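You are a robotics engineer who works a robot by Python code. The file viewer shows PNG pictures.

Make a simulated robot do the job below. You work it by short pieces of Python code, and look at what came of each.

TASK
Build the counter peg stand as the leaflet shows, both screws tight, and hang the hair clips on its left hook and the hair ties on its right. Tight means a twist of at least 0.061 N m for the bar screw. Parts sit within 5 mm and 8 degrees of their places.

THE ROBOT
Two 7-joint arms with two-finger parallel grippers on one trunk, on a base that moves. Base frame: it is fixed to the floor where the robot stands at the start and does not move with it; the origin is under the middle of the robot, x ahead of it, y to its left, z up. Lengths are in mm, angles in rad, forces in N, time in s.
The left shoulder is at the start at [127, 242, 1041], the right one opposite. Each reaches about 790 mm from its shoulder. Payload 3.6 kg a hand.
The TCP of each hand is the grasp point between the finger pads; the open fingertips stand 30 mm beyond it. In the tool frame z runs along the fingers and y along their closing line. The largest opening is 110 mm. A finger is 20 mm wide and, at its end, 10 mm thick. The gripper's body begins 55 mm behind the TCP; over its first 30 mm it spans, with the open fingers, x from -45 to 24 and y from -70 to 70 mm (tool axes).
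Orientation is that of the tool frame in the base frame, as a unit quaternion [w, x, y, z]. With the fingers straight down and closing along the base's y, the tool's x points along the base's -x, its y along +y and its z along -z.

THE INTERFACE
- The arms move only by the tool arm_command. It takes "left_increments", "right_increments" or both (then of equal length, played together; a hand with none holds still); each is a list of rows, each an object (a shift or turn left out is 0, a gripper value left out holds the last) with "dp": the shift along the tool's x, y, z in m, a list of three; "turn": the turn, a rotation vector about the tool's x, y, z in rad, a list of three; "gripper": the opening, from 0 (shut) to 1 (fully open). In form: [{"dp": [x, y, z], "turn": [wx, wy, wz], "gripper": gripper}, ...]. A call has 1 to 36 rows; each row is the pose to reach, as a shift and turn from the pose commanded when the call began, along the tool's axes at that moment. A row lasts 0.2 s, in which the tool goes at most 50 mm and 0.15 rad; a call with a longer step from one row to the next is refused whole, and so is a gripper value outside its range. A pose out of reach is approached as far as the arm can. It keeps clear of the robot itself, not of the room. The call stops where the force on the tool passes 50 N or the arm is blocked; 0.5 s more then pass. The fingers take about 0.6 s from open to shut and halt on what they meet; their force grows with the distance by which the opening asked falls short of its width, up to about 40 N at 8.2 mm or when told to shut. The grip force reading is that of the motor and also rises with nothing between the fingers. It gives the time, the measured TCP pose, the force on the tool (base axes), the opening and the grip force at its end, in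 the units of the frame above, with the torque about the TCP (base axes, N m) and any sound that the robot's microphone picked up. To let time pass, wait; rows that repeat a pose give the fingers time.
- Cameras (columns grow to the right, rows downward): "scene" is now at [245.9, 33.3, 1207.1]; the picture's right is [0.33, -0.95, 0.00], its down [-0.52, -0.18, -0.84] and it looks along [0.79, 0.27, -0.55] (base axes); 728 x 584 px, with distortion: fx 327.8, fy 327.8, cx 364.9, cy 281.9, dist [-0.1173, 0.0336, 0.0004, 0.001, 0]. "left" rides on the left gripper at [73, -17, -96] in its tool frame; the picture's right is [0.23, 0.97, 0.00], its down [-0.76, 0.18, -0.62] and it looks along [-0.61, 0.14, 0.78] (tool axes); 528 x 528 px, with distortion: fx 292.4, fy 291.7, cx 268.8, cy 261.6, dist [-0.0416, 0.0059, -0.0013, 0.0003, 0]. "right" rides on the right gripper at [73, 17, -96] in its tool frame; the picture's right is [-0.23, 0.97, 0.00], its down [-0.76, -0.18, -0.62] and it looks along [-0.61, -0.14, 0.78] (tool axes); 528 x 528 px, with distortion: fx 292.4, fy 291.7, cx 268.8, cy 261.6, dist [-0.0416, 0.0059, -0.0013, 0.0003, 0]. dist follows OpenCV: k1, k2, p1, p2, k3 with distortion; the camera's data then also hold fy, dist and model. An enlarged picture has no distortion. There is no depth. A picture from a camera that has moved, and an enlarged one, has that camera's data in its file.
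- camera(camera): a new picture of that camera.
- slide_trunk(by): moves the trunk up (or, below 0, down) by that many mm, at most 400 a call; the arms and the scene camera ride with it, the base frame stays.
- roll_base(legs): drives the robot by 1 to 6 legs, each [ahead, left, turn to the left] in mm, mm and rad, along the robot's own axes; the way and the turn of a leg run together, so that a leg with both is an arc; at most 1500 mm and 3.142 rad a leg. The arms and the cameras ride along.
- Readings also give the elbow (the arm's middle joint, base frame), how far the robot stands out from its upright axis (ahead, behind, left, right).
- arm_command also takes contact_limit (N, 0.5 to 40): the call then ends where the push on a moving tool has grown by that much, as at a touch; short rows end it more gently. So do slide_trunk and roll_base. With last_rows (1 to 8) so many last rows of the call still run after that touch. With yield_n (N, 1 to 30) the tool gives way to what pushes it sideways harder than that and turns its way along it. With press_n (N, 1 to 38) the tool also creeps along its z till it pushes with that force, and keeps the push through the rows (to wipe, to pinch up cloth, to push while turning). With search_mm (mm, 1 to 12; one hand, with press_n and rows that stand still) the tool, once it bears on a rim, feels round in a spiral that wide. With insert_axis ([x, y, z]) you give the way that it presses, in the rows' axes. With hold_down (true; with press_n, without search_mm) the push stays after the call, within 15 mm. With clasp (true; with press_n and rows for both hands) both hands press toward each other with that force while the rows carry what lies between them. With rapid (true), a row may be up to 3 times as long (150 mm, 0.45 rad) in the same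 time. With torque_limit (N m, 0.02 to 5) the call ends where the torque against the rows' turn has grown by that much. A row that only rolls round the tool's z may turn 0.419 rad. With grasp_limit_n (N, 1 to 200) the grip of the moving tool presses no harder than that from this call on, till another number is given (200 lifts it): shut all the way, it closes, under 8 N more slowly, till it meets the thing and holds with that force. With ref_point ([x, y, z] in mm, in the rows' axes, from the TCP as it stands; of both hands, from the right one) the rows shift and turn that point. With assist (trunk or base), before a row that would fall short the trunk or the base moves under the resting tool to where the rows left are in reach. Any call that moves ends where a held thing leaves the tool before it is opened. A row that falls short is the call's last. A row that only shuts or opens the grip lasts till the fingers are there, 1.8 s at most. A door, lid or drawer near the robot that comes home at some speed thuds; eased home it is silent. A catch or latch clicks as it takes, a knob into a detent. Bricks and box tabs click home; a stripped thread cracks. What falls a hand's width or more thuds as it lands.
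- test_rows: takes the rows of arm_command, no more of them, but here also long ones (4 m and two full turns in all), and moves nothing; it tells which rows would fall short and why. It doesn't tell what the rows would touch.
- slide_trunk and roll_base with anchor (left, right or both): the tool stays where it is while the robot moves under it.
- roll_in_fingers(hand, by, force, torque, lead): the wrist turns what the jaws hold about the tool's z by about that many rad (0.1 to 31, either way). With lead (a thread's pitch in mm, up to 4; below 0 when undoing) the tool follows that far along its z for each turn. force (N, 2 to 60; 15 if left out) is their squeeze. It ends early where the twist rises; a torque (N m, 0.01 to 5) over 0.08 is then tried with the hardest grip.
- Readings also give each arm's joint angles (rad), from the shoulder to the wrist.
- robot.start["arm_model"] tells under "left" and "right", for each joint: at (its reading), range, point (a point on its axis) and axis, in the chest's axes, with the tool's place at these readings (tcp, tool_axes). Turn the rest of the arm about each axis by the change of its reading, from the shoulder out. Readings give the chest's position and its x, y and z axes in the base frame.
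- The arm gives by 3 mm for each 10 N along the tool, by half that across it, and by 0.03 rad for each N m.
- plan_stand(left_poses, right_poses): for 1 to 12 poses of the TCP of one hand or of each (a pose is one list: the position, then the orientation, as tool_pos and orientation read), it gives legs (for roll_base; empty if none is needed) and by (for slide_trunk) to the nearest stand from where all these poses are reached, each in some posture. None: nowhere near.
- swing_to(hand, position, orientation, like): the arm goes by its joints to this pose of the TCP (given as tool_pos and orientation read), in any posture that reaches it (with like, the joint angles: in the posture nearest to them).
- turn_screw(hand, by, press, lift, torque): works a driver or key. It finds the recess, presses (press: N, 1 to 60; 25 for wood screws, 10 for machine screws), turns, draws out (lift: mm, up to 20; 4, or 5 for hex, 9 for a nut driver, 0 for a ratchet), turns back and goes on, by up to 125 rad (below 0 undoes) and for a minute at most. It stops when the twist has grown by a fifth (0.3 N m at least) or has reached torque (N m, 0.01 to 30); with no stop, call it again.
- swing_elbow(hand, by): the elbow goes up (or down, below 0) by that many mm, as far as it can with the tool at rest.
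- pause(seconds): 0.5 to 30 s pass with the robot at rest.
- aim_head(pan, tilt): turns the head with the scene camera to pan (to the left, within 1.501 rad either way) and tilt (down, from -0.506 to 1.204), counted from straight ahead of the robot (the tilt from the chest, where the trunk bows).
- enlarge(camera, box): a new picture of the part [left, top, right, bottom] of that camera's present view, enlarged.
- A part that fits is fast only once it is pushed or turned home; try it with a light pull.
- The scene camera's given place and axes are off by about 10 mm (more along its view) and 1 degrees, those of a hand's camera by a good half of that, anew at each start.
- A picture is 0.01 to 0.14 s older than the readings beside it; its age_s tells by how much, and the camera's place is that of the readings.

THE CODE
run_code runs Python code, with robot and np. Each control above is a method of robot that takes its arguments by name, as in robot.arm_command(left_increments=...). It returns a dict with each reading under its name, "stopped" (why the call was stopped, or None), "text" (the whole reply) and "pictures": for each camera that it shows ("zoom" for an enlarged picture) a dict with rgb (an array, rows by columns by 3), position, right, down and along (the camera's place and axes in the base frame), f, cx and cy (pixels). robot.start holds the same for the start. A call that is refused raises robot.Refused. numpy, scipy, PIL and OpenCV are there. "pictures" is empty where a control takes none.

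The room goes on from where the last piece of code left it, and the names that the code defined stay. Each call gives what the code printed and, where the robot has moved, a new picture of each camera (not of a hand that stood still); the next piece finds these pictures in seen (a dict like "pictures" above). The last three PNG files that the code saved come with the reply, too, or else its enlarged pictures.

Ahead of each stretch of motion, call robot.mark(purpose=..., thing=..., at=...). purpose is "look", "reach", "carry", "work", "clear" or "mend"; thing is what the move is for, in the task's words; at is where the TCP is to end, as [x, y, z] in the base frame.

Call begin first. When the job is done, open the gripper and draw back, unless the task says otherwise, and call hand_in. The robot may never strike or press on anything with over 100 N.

Request:
begin()

```text
The code runs in /workdir/runs/start0.
clock: 0.0
left_tool_pos: [384.2, 338.2, 1036.6]
left_orientation: [0.001, -0.001, 1.0, -0.001]
left_wrist_force: [1.5, 0.2, 0.2]
left_wrist_torque: [0.0, 0.01, -0.03]
left_gripper_width: 110.0
left_gripper_force: 0.0
left_joint angles: [0.443, 2.316, 0.154, 2.175, 2.855, -1.665, 1.04]
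left_elbow: [128.7, 467.0, 1257.2]
right_tool_pos: [348.1, 4.5, 1069.8]
right_orientation: [-0.001, 0.0, 1.0, 0.0]
right_wrist_force: [0.2, 0.1, 1.4]
right_wrist_torque: [0.02, 0.01, -0.01]
right_gripper_width: 109.9
right_gripper_force: 0.0
right_joint angles: [2.393, 0.197, -1.304, 1.899, -1.7, 2.133, -2.059]
right_elbow: [394.1, -274.3, 1201.0]
trunk travel left (down, up): [-160.0, 603.0]
robot x, y, heading: [0.9, 3.4, -0.0]
stands out: [467.0, 270.0, 546.0, 337.0]
chest position: [107.8, -0.2, 1046.9]
chest axes: [[0.9537, 0.0, -0.3006], [0.0, 1.0, -0.0002], [0.3006, 0.0001, 0.9537]]
head pan, tilt: [0.332, 0.578]
at 0 s; pictures: scene, right, left
```

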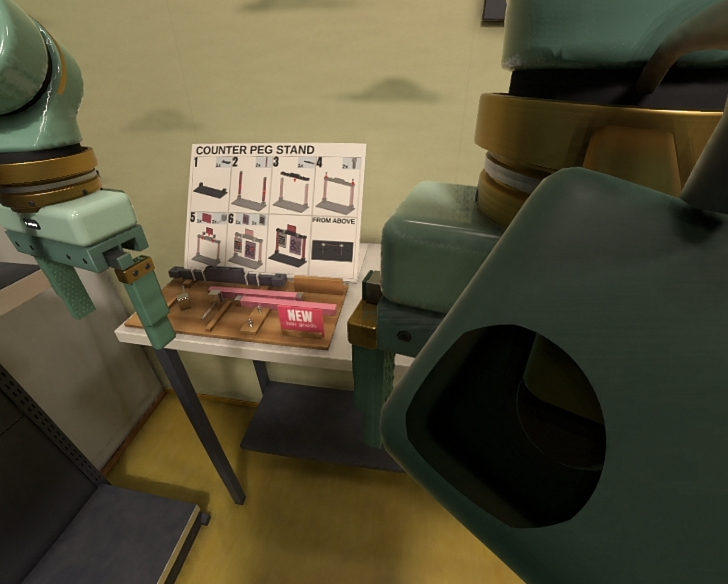

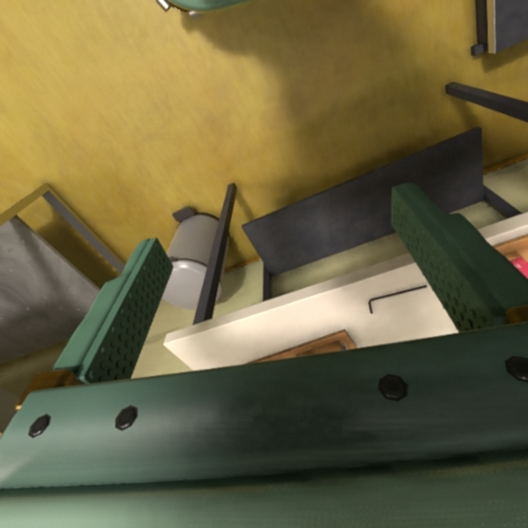

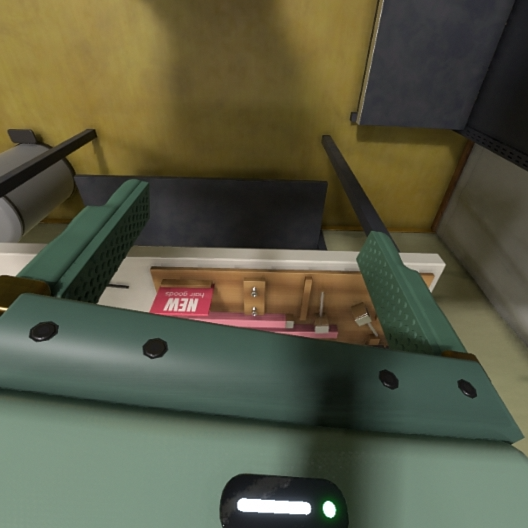

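```python
from PIL import Image
import cv2
print(robot.start.keys())
print(robot.start["arm_model"])
for k,v in robot.start["pictures"].items():
    print(k,{a:(b if a!='rgb' else b.shape) for a,b in v.items()})
r=robot.enlarge(camera="scene",box=[180,135,375,290])
Image.fromarray(r["pictures"]["zoom"]["rgb"]).save("a.png")
r=robot.enlarge(camera="scene",box=[120,250,360,360])
Image.fromarray(r["pictures"]["zoom"]["rgb"]).save("b.png")
print(r["pictures"]["zoom"]["rgb"].shape, r["text"])
```

```text
dict_keys(['stopped', 'text', 'clock', 'left_tool_pos', 'left_orientation', 'left_wrist_force', 'left_wrist_torque', 'left_gripper_width', 'left_gripper_force', 'left_joint angles', 'left_elbow', 'right_tool_pos', 'right_orientation', 'right_wrist_force', 'right_wrist_torque', 'right_gripper_width', 'right_gripper_force', 'right_joint angles', 'right_elbow', 'trunk travel left (down, up)', 'robot x, y, heading', 'stands out', 'chest position', 'chest axes', 'head pan, tilt', 'pictures', 'arm_model'])
{'left': {'at': [0.44314, 2.31658, 0.15376, 2.17555, 2.85484, -1.66487, 1.04039], 'range': [[-1.15192, 2.96706], [-0.40143, 2.56563], [-2.56563, 2.56563], [0.03491, 2.51327], [-2.86234, 2.86234], [-2.86234, 2.86234], [-3.00197, 3.00197]], 'point': [[19.3, 173.5, 0.2], [19.3, 241.5, 0.2], [-7.9, 310.3, 57.5], [-47.0, 467.7, 206.7], [39.3, 437.2, 237.9], [207.8, 338.7, 254.4], [224.4, 338.7, 201.9]], 'axis': [[0.0, -1.0, -0.0001], [0.9032, 0.0, 0.4293], [0.2913, -0.7345, -0.6129], [0.4499, 0.6706, -0.5897], [-0.8601, 0.5031, -0.0841], [-0.8628, -0.4388, 0.2511], [-0.3022, -0.0001, 0.9532]], 'slides': [False, False, False, False, False, False, False], 'tcp': [265.2, 338.7, 73.3], 'tool_axes': [[-0.9532, -0.001, -0.3022], [-0.001, 1.0, -0.0002], [0.3022, 0.0001, -0.9532]]}, 'right':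 {'at': [2.39302, 0.19757, -1.30359, 1.89892, -1.69978, 2.13227, -2.05879], 'range': [[-1.15192, 2.96706], [-0.40143, 2.56563], [-2.56563, 2.56563], [0.03491, 2.51327], [-2.86234, 2.86234], [-2.86234, 2.86234], [-3.00197, 3.00197]], 'point': [[19.3, -173.8, 0.1], [19.3, -241.9, 0.1], [81.8, -260.3, 67.4], [225.6, -275.6, 233.6], [217.9, -183.8, 262.9], [163.8, 3.9, 276.6], [180.3, 4.0, 224.1]], 'axis': [[0.0, -1.0, -0.0001], [0.733, 0.0001, -0.6802], [0.667, -0.1964, 0.7187], [-0.7422, -0.2591, 0.618], [-0.2763, 0.9585, 0.07], [-0.5799, 0.4063, -0.7062], [0.2997, 0.0006, -0.954]], 'slides': [False, False, False, False, False, False, False], 'tcp': [220.7, 4.0, 95.3], 'tool_axes': [[-0.954, -0.0001, -0.2997], [-0.0002, 1.0, 0.0005], [0.2997, 0.0006, -0.954]]}}
scene {'position': array([ 245.9,   33.3, 1207.1]), 'right': array([ 0.3256, -0.9455,  0.    ]), 'down': array([-0.5168, -0.1779, -0.8374]), 'along': array([ 0.7918,  0.2727, -0.5465]), 'f': 327.8, 'cx': 364.9, 'cy': 281.9, 'fy': 327.8, 'dist': array([-0.1173,  0.0336,  0.0004,  0.001 ,  0.    ]), 'model': 'radial', 'age_s': 0.087, 'rgb': (584, 728, 3)}
right {'position': array([ 275.6,   22.6, 1167.6]), 'right': array([2.276e-01, 9.738e-01, 7.000e-04]), 'down': array([ 0.7622, -0.1786,  0.6223]), 'along': array([ 0.6061, -0.1411, -0.7828]), 'f': 292.4, 'cx': 268.8, 'cy': 261.6, 'fy': 291.7, 'dist': array([-0.0416,  0.0059, -0.0013,  0.0003,  0.    ]), 'model': 'radial', 'age_s': 0.079, 'rgb': (528, 528, 3)}
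left {'position': array([ 312.4,  322.2, 1131.1]), 'right': array([-2.285e-01,  9.735e-01,  6.000e-04]), 'down': array([0.7612, 0.1783, 0.6236]), 'along': array([ 0.607 ,  0.143 , -0.7817]), 'f': 292.4, 'cx': 268.8, 'cy': 261.6, 'fy': 291.7, 'dist': array([-0.0416,  0.0059, -0.0013,  0.0003,  0.    ]), 'model': 'radial', 'age_s': 0.087, 'rgb': (528, 528, 3)}
(581, 728, 3) 2.82 times; it has an f, cx and cy of its own
at 0 s; pictures: a.png, b.png
```

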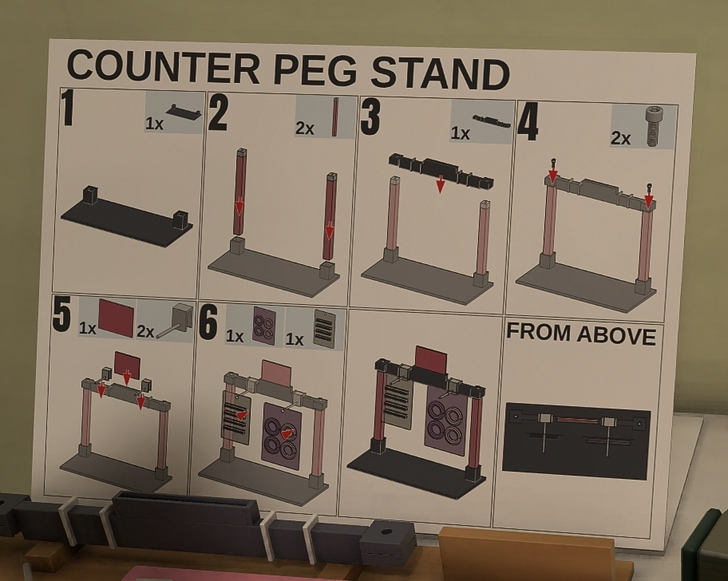

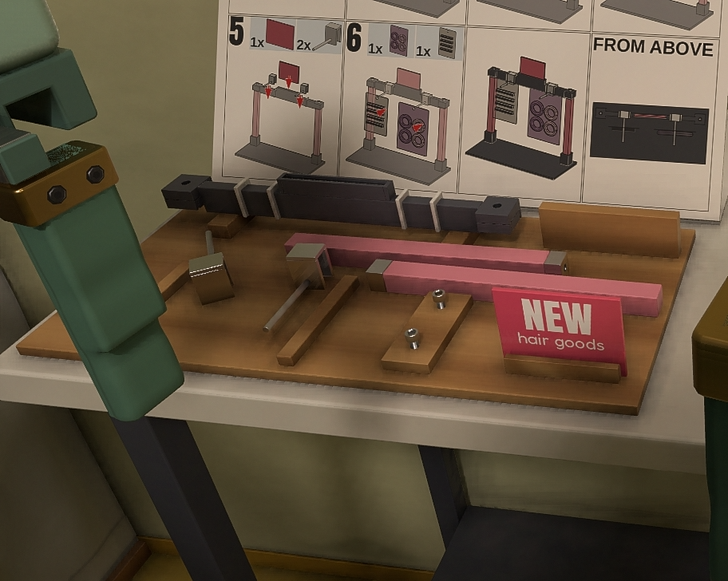

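```python
def zoom(cam,box,name):
    r=robot.enlarge(camera=cam,box=[int(b) for b in box])
    Image.fromarray(r["pictures"]["zoom"]["rgb"]).save(name)
    return r["pictures"]["zoom"]
z=zoom("scene",[186,152,282,218],"a.png")
z=zoom("scene",[268,152,366,222],"b.png")
z=zoom("scene",[182,208,276,276],"c.png")
```

```text
at 0 s; pictures: a.png, b.png, c.png
```

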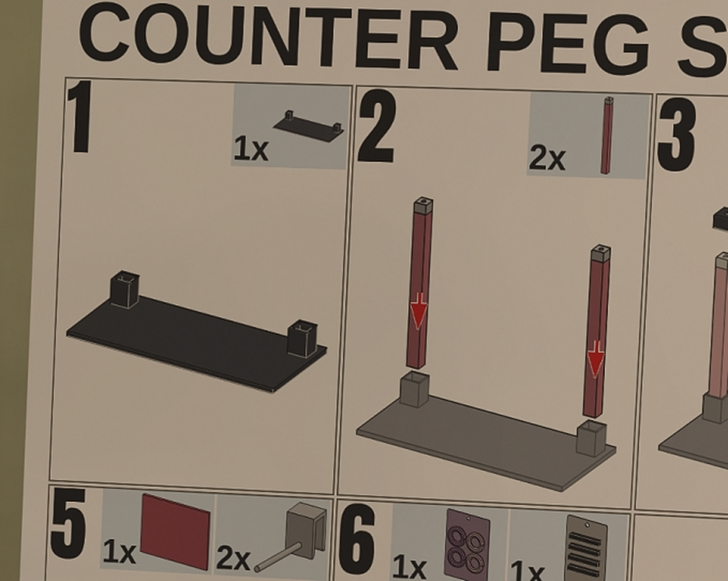

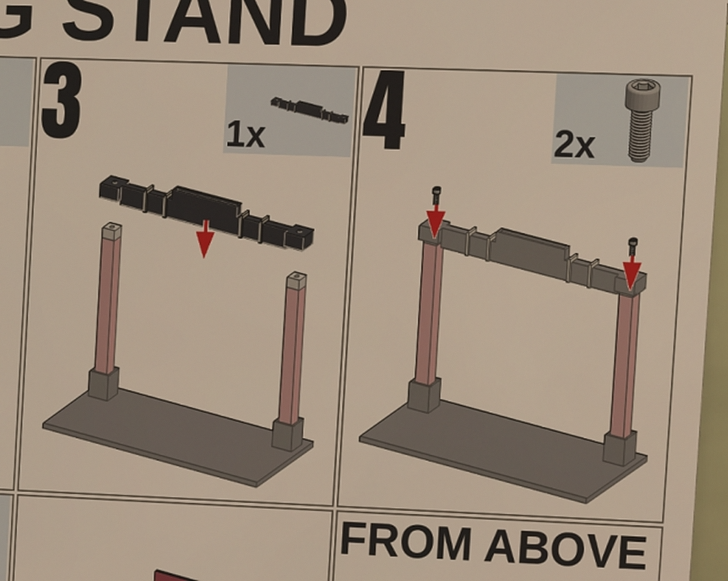

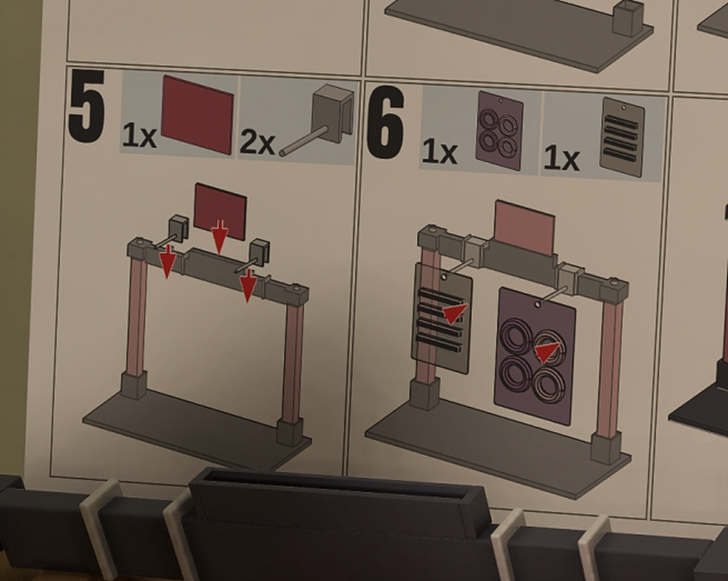

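```python
z=zoom("scene",[266,210,362,280],"a.png")
z=zoom("scene",[160,255,260,335],"b.png")
z=zoom("scene",[245,262,355,350],"c.png")
```

```text
at 0 s; pictures: a.png, b.png, c.png
```

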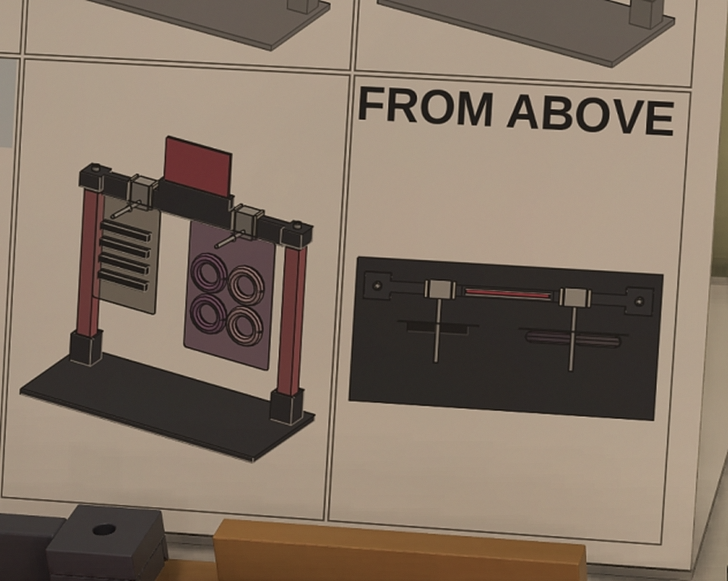

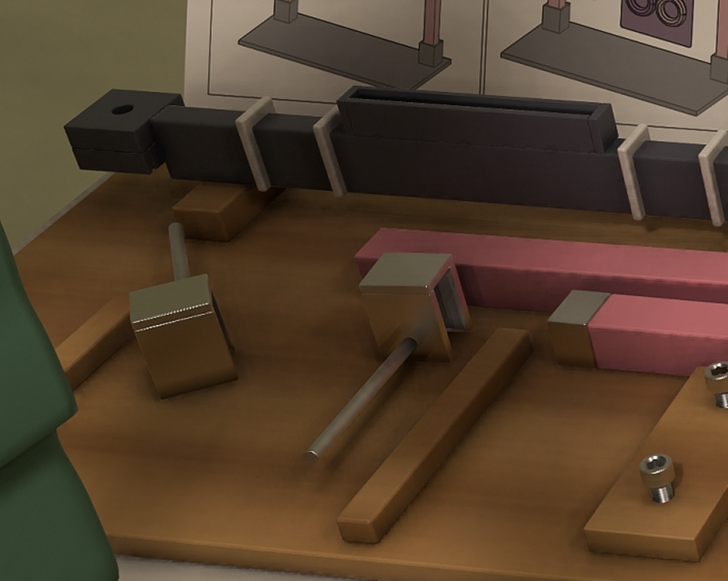

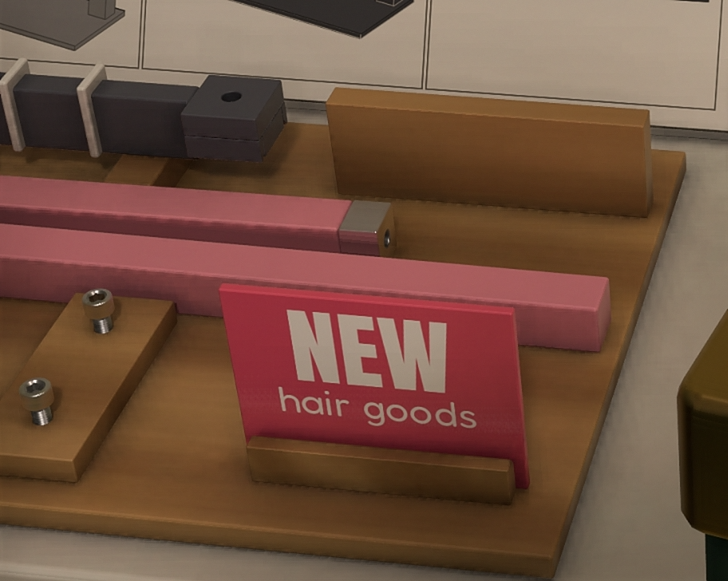

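```python
from scipy.spatial.transform import Rotation as Rot
np.set_printoptions(precision=2,suppress=True,linewidth=160)
def ray(p,uv):
    u,v=uv
    fy=p.get('fy',p['f'])
    if 'dist' in p and p['dist'] is not None and np.any(p['dist']):
        K=np.array([[p['f'],0,p['cx']],[0,fy,p['cy']],[0,0,1.]])
        x,y=cv2.undistortPointsIter(np.array([[[u,v]]],float),K,np.array(p['dist'],float),None,None,(3,50,1e-9))[0,0]
    else:
        x,y=(u-p['cx'])/p['f'],(v-p['cy'])/fy
    d=np.array(p['right'])*x+np.array(p['down'])*y+np.array(p['along'])
    return np.array(p['position'],float),d/np.linalg.norm(d)
def onz(p,uv,z):
    o,d=ray(p,uv); return o+d*(z-o[2])/d[2]
def onplane(p,uv,p0,n):
    o,d=ray(p,uv); return o+d*np.dot(np.array(p0)-o,n)/np.dot(d,n)
def proj(p,X):
    X=np.array(X,float)-p['position']
    x,y,z=X@p['right'],X@p['down'],X@p['along']
    x/=z;y/=z
    if 'dist' in p and p['dist'] is not None:
        k1,k2,p1,p2,k3=p['dist']; r2=x*x+y*y; s=1+k1*r2+k2*r2*r2+k3*r2**3
        x,y=x*s+2*p1*x*y+p2*(r2+2*x*x), y*s+p1*(r2+2*y*y)+2*p2*x*y
    return np.array([p['cx']+p['f']*x,p['cy']+p.get('fy',p['f'])*y])
def tri(*obs):
    A=np.zeros((3,3));b=np.zeros(3);rs=[]
    for p,uv in obs:
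        o,d=ray(p,uv);M=np.eye(3)-np.outer(d,d);A+=M;b+=M@o;rs.append((o,d))
    X=np.linalg.solve(A,b)
    return X,[round(float(np.linalg.norm(np.cross(X-o,d))),2) for o,d in rs]
zl=zoom("left",[130,230,450,370],"a.png")
zr=zoom("right",[150,230,528,390],"b.png")
print({a:b for a,b in zl.items() if a!='rgb'})
S=robot.start['pictures']
print(tri((S['scene'],(116,332)),(S['left'],(444,262))))
print(tri((S['scene'],(252,322)),(S['left'],(254,291))))
print(tri((S['scene'],(329,349)),(S['left'],(151,268))))
```

```text
{'position': array([ 312.4,  322.2, 1131.1]), 'right': array([-0.23,  0.97,  0.  ]), 'down': array([0.76, 0.18, 0.62]), 'along': array([ 0.61,  0.14, -0.78]), 'f': 473.2, 'cx': 228.2, 'cy': 199.8, 'age_s': 0.087}
(array([505.98, 626.8 , 807.32]), [1.12, 1.12])
(array([599.89, 368.44, 832.84]), [0.75, 0.75])
(array([604.62, 220.31, 814.  ]), [2.7, 2.7])
at 0 s; pictures: a.png, b.png
```

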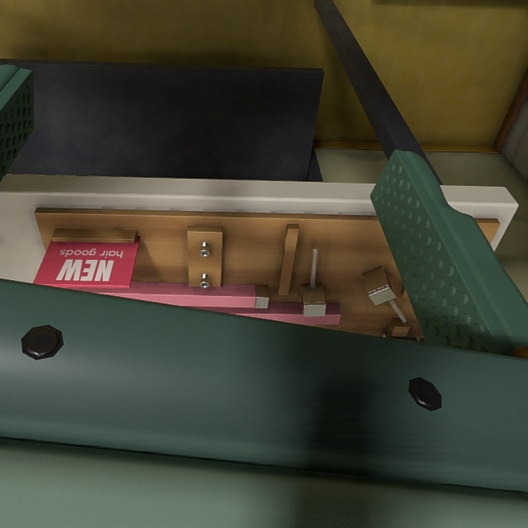

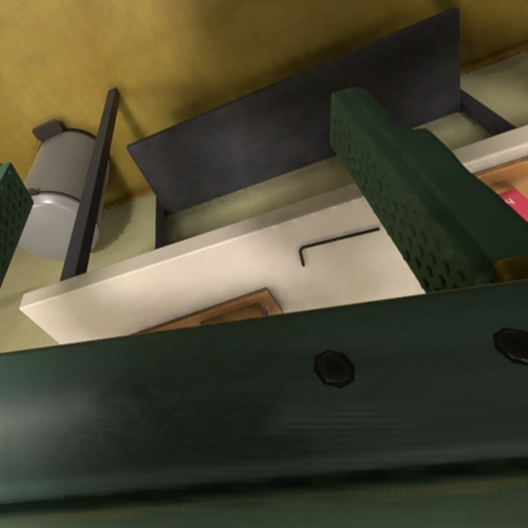

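```python
for nm,uv in [('corner',(165,337)),('edge',(400,263)),('key bend',(371,300)),('key short',(371,312)),('key long',(426,287)),('tray2',(345,331))]:
    print(nm,onz(S['right'],uv,810))
for uv in [(444,262),(150,254),(151,268),(433,275)]:
    print(onz(S['left'],uv,810))
for uv in [(116,332),(350,362),(329,349),(348,284),(124,325),(380,244)]:
    print(uv,onz(S['scene'],uv,812))
print(robot.test_rows.__doc__ if hasattr(robot.test_rows,'__doc__') else '')
print([m for m in dir(robot) if not m.startswith('_')])
```

```text
corner [ 692.52 -286.57  810.  ]
edge [602.74 159.53 810.  ]
key bend [677.72 113.3  810.  ]
key short [709.93 112.96 810.  ]
key long [667.66 205.94 810.  ]
tray2 [754.32  62.84 810.  ]
[505.67 624.68 810.  ]
[586.24 217.6  810.  ]
[612.04 218.5  810.  ]
[531.34 623.2  810.  ]
(116, 332) [501.63 619.18 812.  ]
(350, 362) [586.99 176.24 812.  ]
(329, 349) [602.78 220.31 812.  ]
(348, 284) [798.38 262.63 812.  ]
(124, 325) [522.14 622.36 812.  ]
(380, 244) [1007.7   252.77  812.  ]
None
['Refused', 'start']
at 0 s; pictures: none, as the robot has not moved
```

```python
ST=dict(robot.start)
def upd(r):
    for k,v in r.items():
        if k not in('pictures','text'): ST[k]=v
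    return r
def q2R(q): return Rot.from_quat([q[1],q[2],q[3],q[0]]).as_matrix()
def R2q(R):
    q=Rot.from_matrix(R).as_quat(); return [float(q[3]),float(q[0]),float(q[1]),float(q[2])]
def pose(h): return np.array(ST[h+'_tool_pos'],float), q2R(ST[h+'_orientation'])
def Rz(a): return Rot.from_rotvec([0,0,a]).as_matrix()
def Rax(ax,a):
    ax=np.array(ax,float); return Rot.from_rotvec(ax/np.linalg.norm(ax)*a).as_matrix()
DOWN=np.array([[-1.,0,0],[0,1,0],[0,0,-1]])
def ang(R0,R1): return np.linalg.norm(Rot.from_matrix(R0.T@R1).as_rotvec())
def slerp(R0,R1,t): return R0@Rot.from_rotvec(Rot.from_matrix(R0.T@R1).as_rotvec()*t).as_matrix()
def path(h,wps,v=40.,w=0.12,n=None,blend=0.0,start=None):
    """wps: list of (pos,R,grip or None). returns list of (pos,R,grip), eased, corners blended"""
    p0,R0=pose(h) if start is None else start
    g0=GR[h]
    P=[p0];Rs=[R0];G=[g0]
    for wp in wps:
        P.append(np.array(wp[0],float));Rs.append(Rs[-1] if wp[1] is None else wp[1]);G.append(G[-1] if len(wp)<3 or wp[2] is None else wp[2])
    L=[max(np.linalg.norm(P[i+1]-P[i])/v,ang(Rs[i],Rs[i+1])/w,1e-3) for i in range(len(wps))]
    T=np.concatenate([[0],np.cumsum(L)])
    def at(t):
        t=min(max(t,0),T[-1]);i=min(np.searchsorted(T,t,side='right')-1,len(L)-1);s=(t-T[i])/L[i]
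        return P[i]+(P[i+1]-P[i])*s,slerp(Rs[i],Rs[i+1],s),G[i]+(G[i+1]-G[i])*s
    if n is None: n=int(np.ceil(T[-1]))+ (2 if T[-1]>1.5 else 1)
    vel=np.minimum(1,np.minimum((np.arange(n)+1)/2.0,(n-np.arange(n))/3.0)) if n>3 else np.ones(n)
    ts=np.cumsum(vel)/vel.sum()*T[-1]
    out=[]
    for t in ts:
        p,R,g=at(t)
        b=min(blend,t,T[-1]-t)
        if b>0: p=np.mean([at(t+k*b)[0] for k in np.linspace(-1,1,9)],axis=0)
        out.append((p,R,g))
    return out
def rows(h,pts,start=None):
    p0,R0=pose(h) if start is None else start
    out=[]
    for p,R,g in pts:
        d={'dp':[float(x) for x in R0.T@(np.array(p)-p0)/1000],'turn':[float(x) for x in Rot.from_matrix(R0.T@R).as_rotvec()]}
        if g is not None: d['gripper']=float(min(1,max(0,g)))
        out.append(d)
    return out
GR={'left':1.0,'right':1.0}
def show(r,hs=('left','right')):
    print('stopped:',r.get('stopped'),'t',r.get('clock'))
    for h in hs:
        if h+'_tool_pos' in r: print(h,r[h+'_tool_pos'],r[h+'_orientation'],'F',r[h+'_wrist_force'],'T',r[h+'_wrist_torque'],'w',r[h+'_gripper_width'],r[h+'_gripper_force'],'q',r[h+'_joint angles'],'el',r.get(h+'_elbow'))
def go(h,wps,v=40.,w=0.12,n=None,blend=0.,quiet=False,**kw):
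    pts=path(h,wps,v,w,n,blend)
    r=upd(robot.arm_command(**{h+'_increments':rows(h,pts)},**kw))
    GR[h]=pts[-1][2]
    if not quiet: show(r,(h,))
    return r
robot.mark(purpose="look",thing="parts on the table",at=[370,-270,1050])
r=go('right',[([370,-270,1050],DOWN)])
print(r['text'])
r=upd(robot.aim_head(pan=0.17,tilt=0.45))
print(r['text'])
```

```text
stopped: None t 2.2
right [370.8, -271.1, 1051.6] [0.0, 0.0, 1.0, 0.002] F [-0.5, -0.2, 0.4] T [-0.01, -0.01, 0.04] w 109.9 0.0 q [2.512, 1.14, -1.513, 2.231, -1.861, 2.41, -2.857] el [252.7, -512.9, 1133.5]
clock: 2.2
left_tool_pos: [383.9, 338.4, 1036.6]
left_orientation: [0.0, -0.001, 1.0, -0.001]
left_wrist_force: [0.3, -0.1, -0.3]
left_wrist_torque: [0.02, -0.01, 0.01]
left_gripper_width: 110.0
left_gripper_force: 0.1
left_joint angles: [0.443, 2.318, 0.154, 2.175, 2.857, -1.665, 1.04]
left_elbow: [128.7, 467.0, 1257.2]
right_tool_pos: [370.8, -271.1, 1051.6]
right_orientation: [0.0, 0.0, 1.0, 0.002]
right_wrist_force: [-0.5, -0.2, 0.4]
right_wrist_torque: [-0.01, -0.01, 0.04]
right_gripper_width: 109.9
right_gripper_force: 0.0
right_joint angles: [2.512, 1.14, -1.513, 2.231, -1.861, 2.41, -2.857]
right_elbow: [252.7, -512.9, 1133.5]
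right joints allow a turn about the tool's z of: [6.109, -0.175]
trunk travel left (down, up): [-160.0, 603.0]
robot x, y, heading: [0.9, 3.4, -0.0]
stands out: [442.0, 270.0, 546.0, 577.0]
chest position: [107.7, -0.6, 1046.9]
chest axes: [[0.9538, 0.0001, -0.3004], [0.0, 1.0, 0.0003], [0.3004, -0.0003, 0.9538]]
head pan, tilt: [0.332, 0.578]
clock: 3.3
left_tool_pos: [384.0, 338.6, 1036.5]
left_orientation: [0.0, -0.001, 1.0, -0.001]
left_wrist_force: [-0.3, -0.4, -0.6]
left_wrist_torque: [0.02, -0.01, 0.03]
left_gripper_width: 110.0
left_gripper_force: 0.0
left_joint angles: [0.443, 2.318, 0.154, 2.175, 2.857, -1.665, 1.04]
left_elbow: [128.7, 467.0, 1257.2]
right_tool_pos: [372.2, -271.3, 1050.1]
right_orientation: [-0.002, -0.001, 1.0, 0.0]
right_wrist_force: [0.1, 0.4, -0.1]
right_wrist_torque: [-0.02, -0.02, 0.02]
right_gripper_width: 109.9
right_gripper_force: 0.1
right_joint angles: [2.513, 1.136, -1.513, 2.231, -1.864, 2.412, -2.855]
right_elbow: [253.9, -512.9, 1132.9]
trunk travel left (down, up): [-160.0, 603.0]
robot x, y, heading: [0.9, 3.4, -0.0]
stands out: [442.0, 270.0, 546.0, 576.0]
chest position: [107.8, -0.4, 1046.9]
chest axes: [[0.9538, 0.0, -0.3006], [0.0, 1.0, 0.0], [0.3006, 0.0, 0.9538]]
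head pan, tilt: [0.169, 0.45]
at 3 s; pictures: scene, right
```

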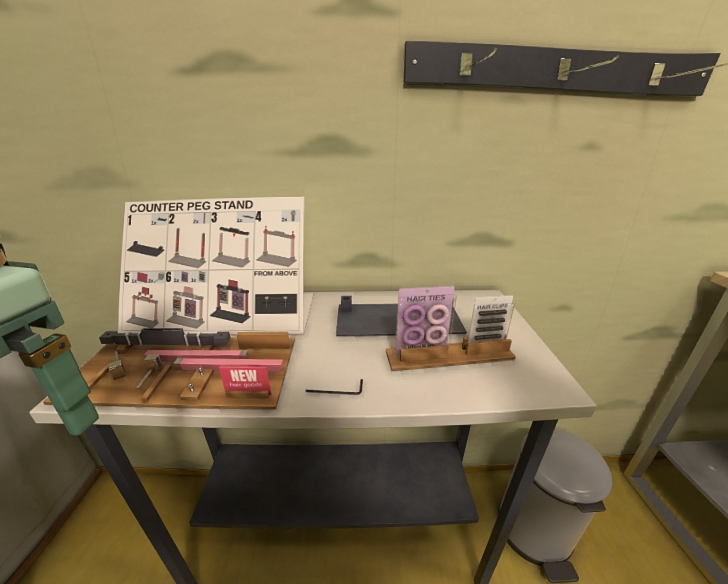

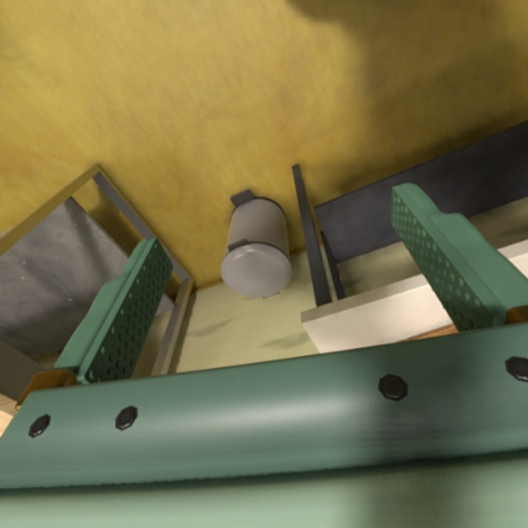

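```python
S1=seen['scene']
print({a:b for a,b in S1.items() if a!='rgb'})
z1=zoom("scene",[325,270,530,400],"a.png")
z2=zoom("scene",[380,280,520,380],"b.png")
z3=zoom("scene",[60,310,305,420],"c.png")
for uv in [(31,411),(596,407),(499,290),(337,334),(337,306),(466,334),(389,368),(515,357),(307,390),(361,393),(361,379)]:
    print(uv,onz(S1,uv,812))
```

```text
{'position': array([ 253.8,   17.8, 1220.4]), 'right': array([ 0.17, -0.99, -0.  ]), 'down': array([-0.43, -0.07, -0.9 ]), 'along': array([ 0.89,  0.15, -0.44]), 'f': 327.8, 'cx': 364.9, 'cy': 281.9, 'fy': 327.8, 'dist': array([-0.12,  0.03,  0.  ,  0.  ,  0.  ]), 'model': 'radial', 'age_s': 0.098}
(31, 411) [504.04 627.98 812.  ]
(596, 407) [ 680.56 -298.4   812.  ]
(499, 290) [1098.16 -214.9   812.  ]
(337, 334) [821.36 175.94 812.  ]
(337, 306) [938.92 205.28 812.  ]
(466, 334) [ 866.73 -100.54  812.  ]
(389, 368) [730.39  53.69 812.  ]
(515, 357) [ 799.63 -190.39  812.  ]
(307, 390) [649.03 186.36 812.  ]
(361, 393) [658.66  93.76 812.  ]
(361, 379) [692.53  99.89 812.  ]
at 3 s; pictures: a.png, b.png, c.png
```

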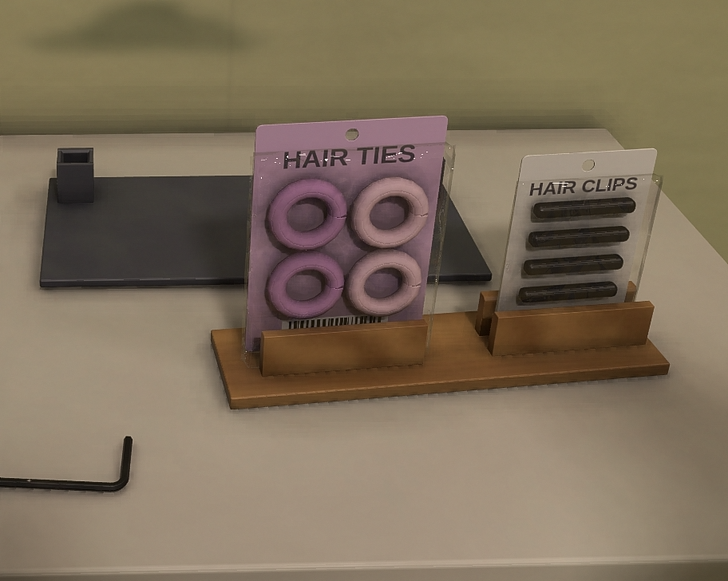

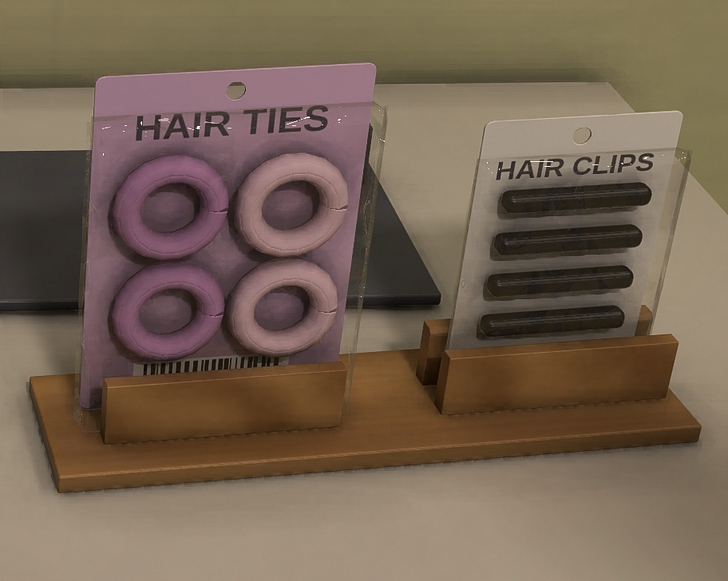

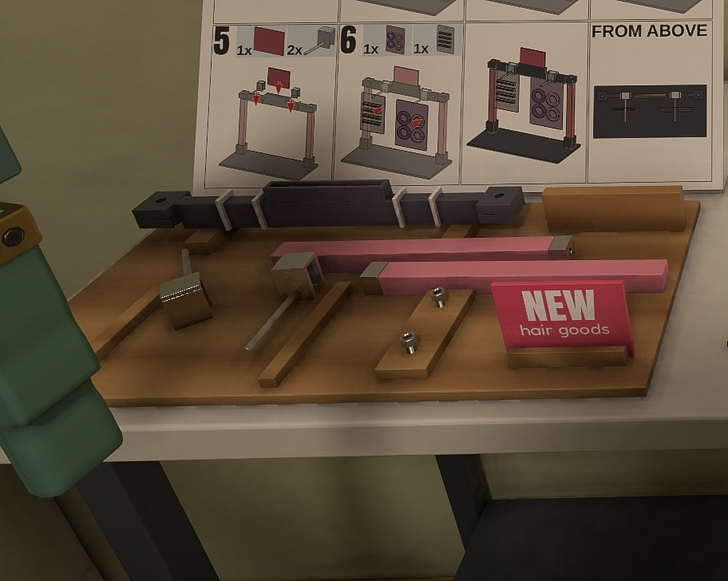

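```python
import pickle, os
VIEWS={}
def grab(name,cam,boxes):
    out=[]
    for b in boxes:
        r=robot.enlarge(camera=cam,box=[int(x) for x in b]); out.append(r['pictures']['zoom'])
    VIEWS[name]=dict(cam=cam,tiles=out,state=dict(ST))
    return out
boxes=[[x,y,x+130,y+104] for y in (190,270,330) for x in (60,170,280,390)]+[[470,280,610,420],[20,350,140,440]]
T1=grab('s1','scene',boxes)
print([(t['rgb'].shape,t['f']) for t in T1][:3])
print(tri((S['scene'],(240,446)),(S['left'],(327,181)),(S1,(190,523))))
print(tri((S['right'],(242,226)),(S1,(478,519))))
AM=robot.start['arm_model']
def fk(h,q,full=False):
    m=AM[h];R=np.eye(3);t=np.zeros(3);ax=[];pt=[]
    for i in range(7):
        a=np.array(m['axis'][i]);a=a/np.linalg.norm(a);p=np.array(m['point'][i])
        ax.append(R@a);pt.append(R@p+t)
        Ri=Rot.from_rotvec(a*(q[i]-m['at'][i])).as_matrix()
        t=t+R@(p-Ri@p);R=R@Ri
    P=R@np.array(m['tcp'])+t;Rt=R@np.array(m['tool_axes']).T
    return (P,Rt,np.array(ax),np.array(pt)) if full else (P,Rt)
def chest():
    return np.array(ST['chest position']),np.array(ST['chest axes']).T
cp,cR=chest()
for h in('left','right'):
    P,R,ax,pt=fk(h,ST[h+'_joint angles'],True)
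    print(cp+cR@P,pose(h)[0],ang(cR@R,pose(h)[1]));print(cp+pt@cR.T)
print(fk('left',[0]*7,True))
```

```text
[((581, 728, 3), 1536.1), ((581, 728, 3), 1704.1), ((581, 728, 3), 1802.2)]
(array([645.97, 600.98, 206.95]), [3.29, 5.27, 2.88])
(array([454.31, -61.33, 854.08]), [7.75, 7.75])
[ 382.69  338.05 1037.36] [ 384.   338.6 1036.5] 0.00203246911107605
[[ 126.27  173.1  1041.29]
 [ 126.27  241.1  1041.29]
 [ 117.54  309.81 1104.22]
 [ 125.09  466.99 1258.5 ]
 [ 216.79  436.52 1262.32]
 [ 382.52  338.14 1227.34]
 [ 382.53  338.11 1172.28]]
[ 370.2  -270.64 1051.53] [ 372.2 -271.3 1050.1] 0.004416791202599242
[[ 126.24 -174.2  1041.19]
 [ 126.24 -242.3  1041.19]
 [ 157.96 -327.26 1064.64]
 [ 252.13 -513.06 1136.38]
 [ 303.63 -444.56 1181.1 ]
 [ 370.21 -270.61 1241.56]
 [ 370.26 -270.57 1186.52]]
(array([  19.73,  241.54, -789.87]), array([[-1., -0.,  0.],
       [-0.,  1.,  0.],
       [-0.,  0., -1.]]), array([[ 0.  , -1.  , -0.  ],
       [ 1.  ,  0.  ,  0.  ],
       [-0.  , -0.  ,  1.  ],
       [ 0.  , -1.  , -0.  ],
       [-0.  , -0.  ,  1.  ],
       [-0.  , -0.87,  0.5 ],
       [-0.  , -0.  ,  1.  ]]), array([[  19.3 ,  173.5 ,    0.2 ],
       [  19.3 ,  241.5 ,    0.2 ],
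       [  19.38,  241.41,  -93.38],
       [  48.59,  241.47, -311.8 ],
       [  19.47,  241.51, -404.02],
       [  19.62,  241.58, -599.89],
       [  19.63,  241.55, -654.95]]))
at 3 s; pictures: 029_zoom.png, 030_zoom.png, 031_zoom.png
```

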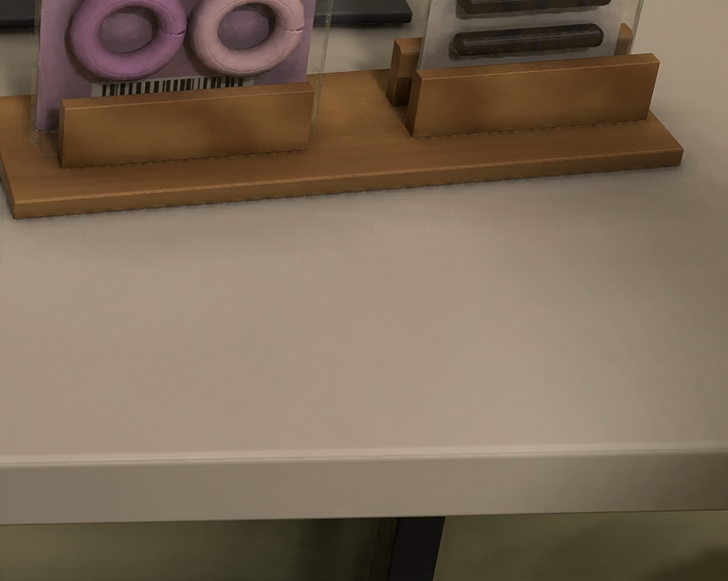

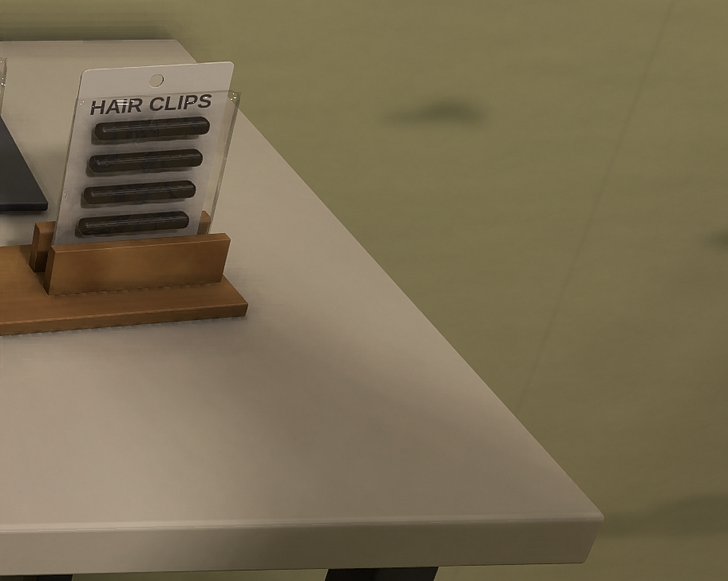

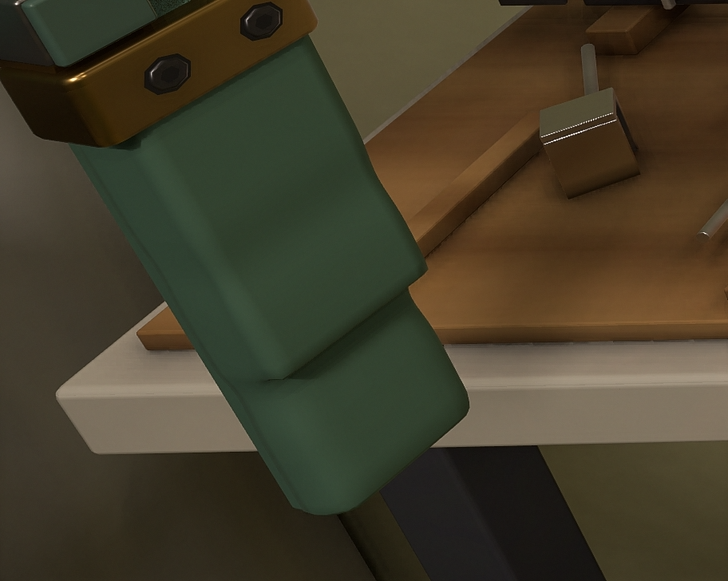

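```python
FWD=np.array([[0,0,1.],[0,1,0],[-1,0,0]])
for z in (700,900,1050,1200,1400,1600,1800,2000):
    try:
        r=robot.plan_stand(left_poses=[[1100,242,z]+R2q(FWD)])
        print(z,{k:v for k,v in r.items() if k not in('pictures',)})
    except Exception as e: print(z,e)
```

```text
700 {'stopped': None, 'text': 'legs: [[300.0, 0.0, 0.0], [0.0, 0.0, -0.262]]\nby: -100.0', 'legs': [[300.0, 0.0, 0.0], [0.0, 0.0, -0.262]], 'by': -100.0}
900 {'stopped': None, 'text': 'legs: [[300.0, 0.0, 0.0]]\nby: -100.0', 'legs': [[300.0, 0.0, 0.0]], 'by': -100.0}
1050 {'stopped': None, 'text': 'legs: [[300.0, 0.0, 0.0]]\nby: 0.0', 'legs': [[300.0, 0.0, 0.0]], 'by': 0.0}
1200 {'stopped': None, 'text': 'legs: [[375.0, 0.0, 0.0]]\nby: 0.0', 'legs': [[375.0, 0.0, 0.0]], 'by': 0.0}
1400 {'stopped': None, 'text': 'legs: [[450.0, 0.0, 0.0]]\nby: 100.0', 'legs': [[450.0, 0.0, 0.0]], 'by': 100.0}
1600 {'stopped': None, 'text': 'legs: [[450.0, 0.0, 0.0]]\nby: 400.0', 'legs': [[450.0, 0.0, 0.0]], 'by': 400.0}
1800 {'stopped': None, 'text': 'legs: [[450.0, 0.0, 0.0]]\nby: 600.0', 'legs': [[450.0, 0.0, 0.0]], 'by': 600.0}
2000 {'stopped': None, 'text': 'legs: [[450.0, 0.0, 0.0], [0.0, 0.0, -0.524]]\nby: 600.0', 'legs': [[450.0, 0.0, 0.0], [0.0, 0.0, -0.524]], 'by': 600.0}
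at 3 s; pictures: scene
```

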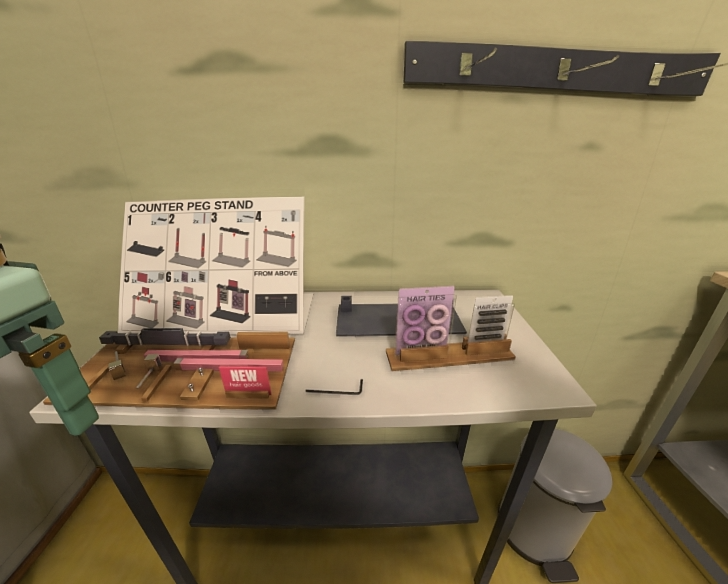

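```python
import time
def test(h,wps):
    return robot.test_rows(**{h+'_increments':rows(h,[(w[0],w[1],None) for w in wps])})
for x,z in [(880,1041),(880,1200),(860,1200),(860,1300),(830,1300),(830,1400),(800,1400),(800,1500)]:
    t=time.time()
    r=test('left',[([x,242,z],FWD)])
    print(x,z,r['text'],round(time.time()-t,1))
```

```text
880 1041 left hand would fall short: row 1 (row 1: joint 1, 2 at its end (1 is at the shoulder); short by 35.0 mm and 0.105 rad; another posture of the arm reaches the last pose; with assist the robot looks for a place from which the rows are in reach) 0.1
880 1200 left hand would fall short: row 1 (row 1: joint 2 at its end (1 is at the shoulder); short by 68.0 mm and 0.192 rad; another posture of the arm reaches the last pose; with assist the robot looks for a place from which the rows are in reach) 0.1
860 1200 left hand would fall short: row 1 (row 1: joint 2 at its end (1 is at the shoulder); short by 44.0 mm and 0.14 rad; another posture of the arm reaches the last pose; with assist the robot looks for a place from which the rows are in reach) 0.1
860 1300 left hand would fall short: row 1 (row 1: joint 2 at its end (1 is at the shoulder); short by 98.0 mm and 0.279 rad; another posture of the arm reaches the last pose; with assist the robot looks for a place from which the rows are in reach) 0.1
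830 1300 left hand would fall short: row 1 (row 1: joint 2 at its end (1 is at the shoulder); short by 62.0 mm and 0.175 rad; another posture of the arm reaches the last pose; with assist the robot looks for a place from which the rows are in reach) 0.2
830 1400 left hand would fall short: row 1 (row 1: joint 2 at its end (1 is at the shoulder); short by 143.0 mm and 0.384 rad; the last pose is in reach with the trunk moved by 200.0 mm; with assist the robot looks for a place from which the rows are in reach) 0.2
800 1400 left hand would fall short: row 1 (row 1: joint 2 at its end (1 is at the shoulder); short by 108.0 mm and 0.297 rad; another posture of the arm reaches the last pose; with assist the robot looks for a place from which the rows are in reach) 0.1
800 1500 left hand would fall short: row 1 (row 1: joint 2 at its end (1 is at the shoulder); short by 212.0 mm and 0.541 rad; the last pose is in reach with the trunk moved by 250.0 mm; with assist the robot looks for a place from which the rows are in reach) 0.2
at 3 s; pictures: scene
```

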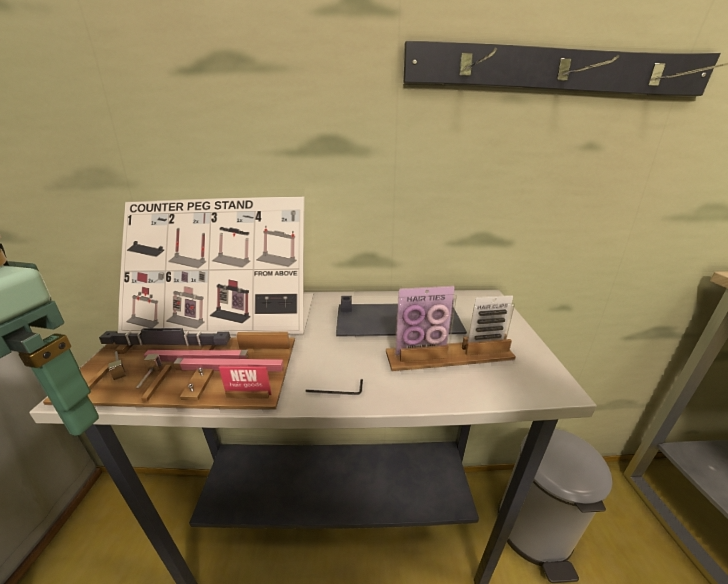

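```python
TH=0.19
def T(p): return Rz(-TH)@np.array(p,float)
def B(p): return Rz(TH)@np.array(p,float)
for nm,uv,z in [('tray FR',(645,388),818),('tray BR',(700,201),818),('postB cap top front',(361,277),833),('postB foot top front',(668,273),833),('postB foot top back',(668,260),833),
   ('postA foot top front',(270,254),833),('postA cap top front',(573,247),833),('bar holeL',(158,198),850),('bar holeR',(501,194),850),('hook1 top',(180,283),850),('hook1 tip',(186,251),828),
   ('hook2 top',(295,262),850),('hook2 tip',(248,348),828),('screw1',(409,337),842),('screw2',(439,293),842),('card TL',(492,283),875),('card TR',(625,281),875)]:
    print(nm,T(onz(z3,uv,z)))
for nm,uv,z in [('plate FL',(40,283),817),('plate FR',(492,274),817),('plate BL',(51,178),817),('sock FL bot',(57,202),817),('sock FR bot',(95,202),817),('rack FL',(231,400),818),('rack FR',(670,367),818),('ties bot',(245,352),818)]:
    print(nm,T(onz(z1,uv,z)))
for nm,uv,pp in [('sock top FL',(56,165),T(onz(z1,(57,202),817))),('ties TL',(257,125),[762,0,0]),('ties TR',(448,116),[775,0,0]),('clips TL',(521,155),[790,0,0]),('clips TR',(658,149),[800,0,0])]:
    print(nm,T(onplane(z1,uv,B(pp),B([1,0,0]))))
for uv in [(119,332),(303,333)]: print('leaf bot',T(onz(S1,uv,812)))
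print(T(tri((S['scene'],(192,144)),(S1,(126,202)))[0]),T(tri((S['scene'],(367,144)),(S1,(305,197)))[0]))
```

```text
tray FR [629.74 105.28 818.  ]
tray BR [818.74 105.34 818.  ]
postB cap top front [715.3  313.48 833.  ]
postB foot top front [715.04 107.59 833.  ]
postB foot top back [728.62 110.39 833.  ]
postA foot top front [740.9  389.75 833.  ]
postA cap top front [744.19 180.43 833.  ]
bar holeL [785.8  493.42 850.  ]
bar holeR [785.61 243.32 850.  ]
hook1 top [691.62 410.82 850.  ]
hook1 tip [751.8  456.97 828.  ]
hook2 top [710.84 349.72 850.  ]
hook2 tip [656.87 352.85 828.  ]
screw1 [649.44 248.12 842.  ]
screw2 [687.99 247.32 842.  ]
card TL [658.11 195.45 875.  ]
card TR [658.23 116.79 875.  ]
plate FL [829.16  18.81 817.  ]
plate FR [ 832.94 -263.62  817.  ]
plate BL [959.78  18.51 817.  ]
sock FL bot [926.04  12.66 817.  ]
sock FR bot [925.48 -13.8  817.  ]
rack FL [718.59 -89.01 818.  ]
rack FR [ 740.48 -334.19  818.  ]
ties bot [ 758.38 -100.68  818.  ]
sock top FL [926.04  12.41 846.43]
ties TL [ 762.   -101.38  959.68]
ties TR [ 775.   -203.36  957.25]
clips TL [ 790.   -251.6   925.28]
clips TR [ 800.   -332.49  922.73]
leaf bot [845.92 520.75 812.  ]
leaf bot [844.47  92.04 812.  ]
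[1016.41  532.68 1071.85] [ 962.11   83.81 1081.6 ]
at 3 s; pictures: none, as the robot has not moved
```

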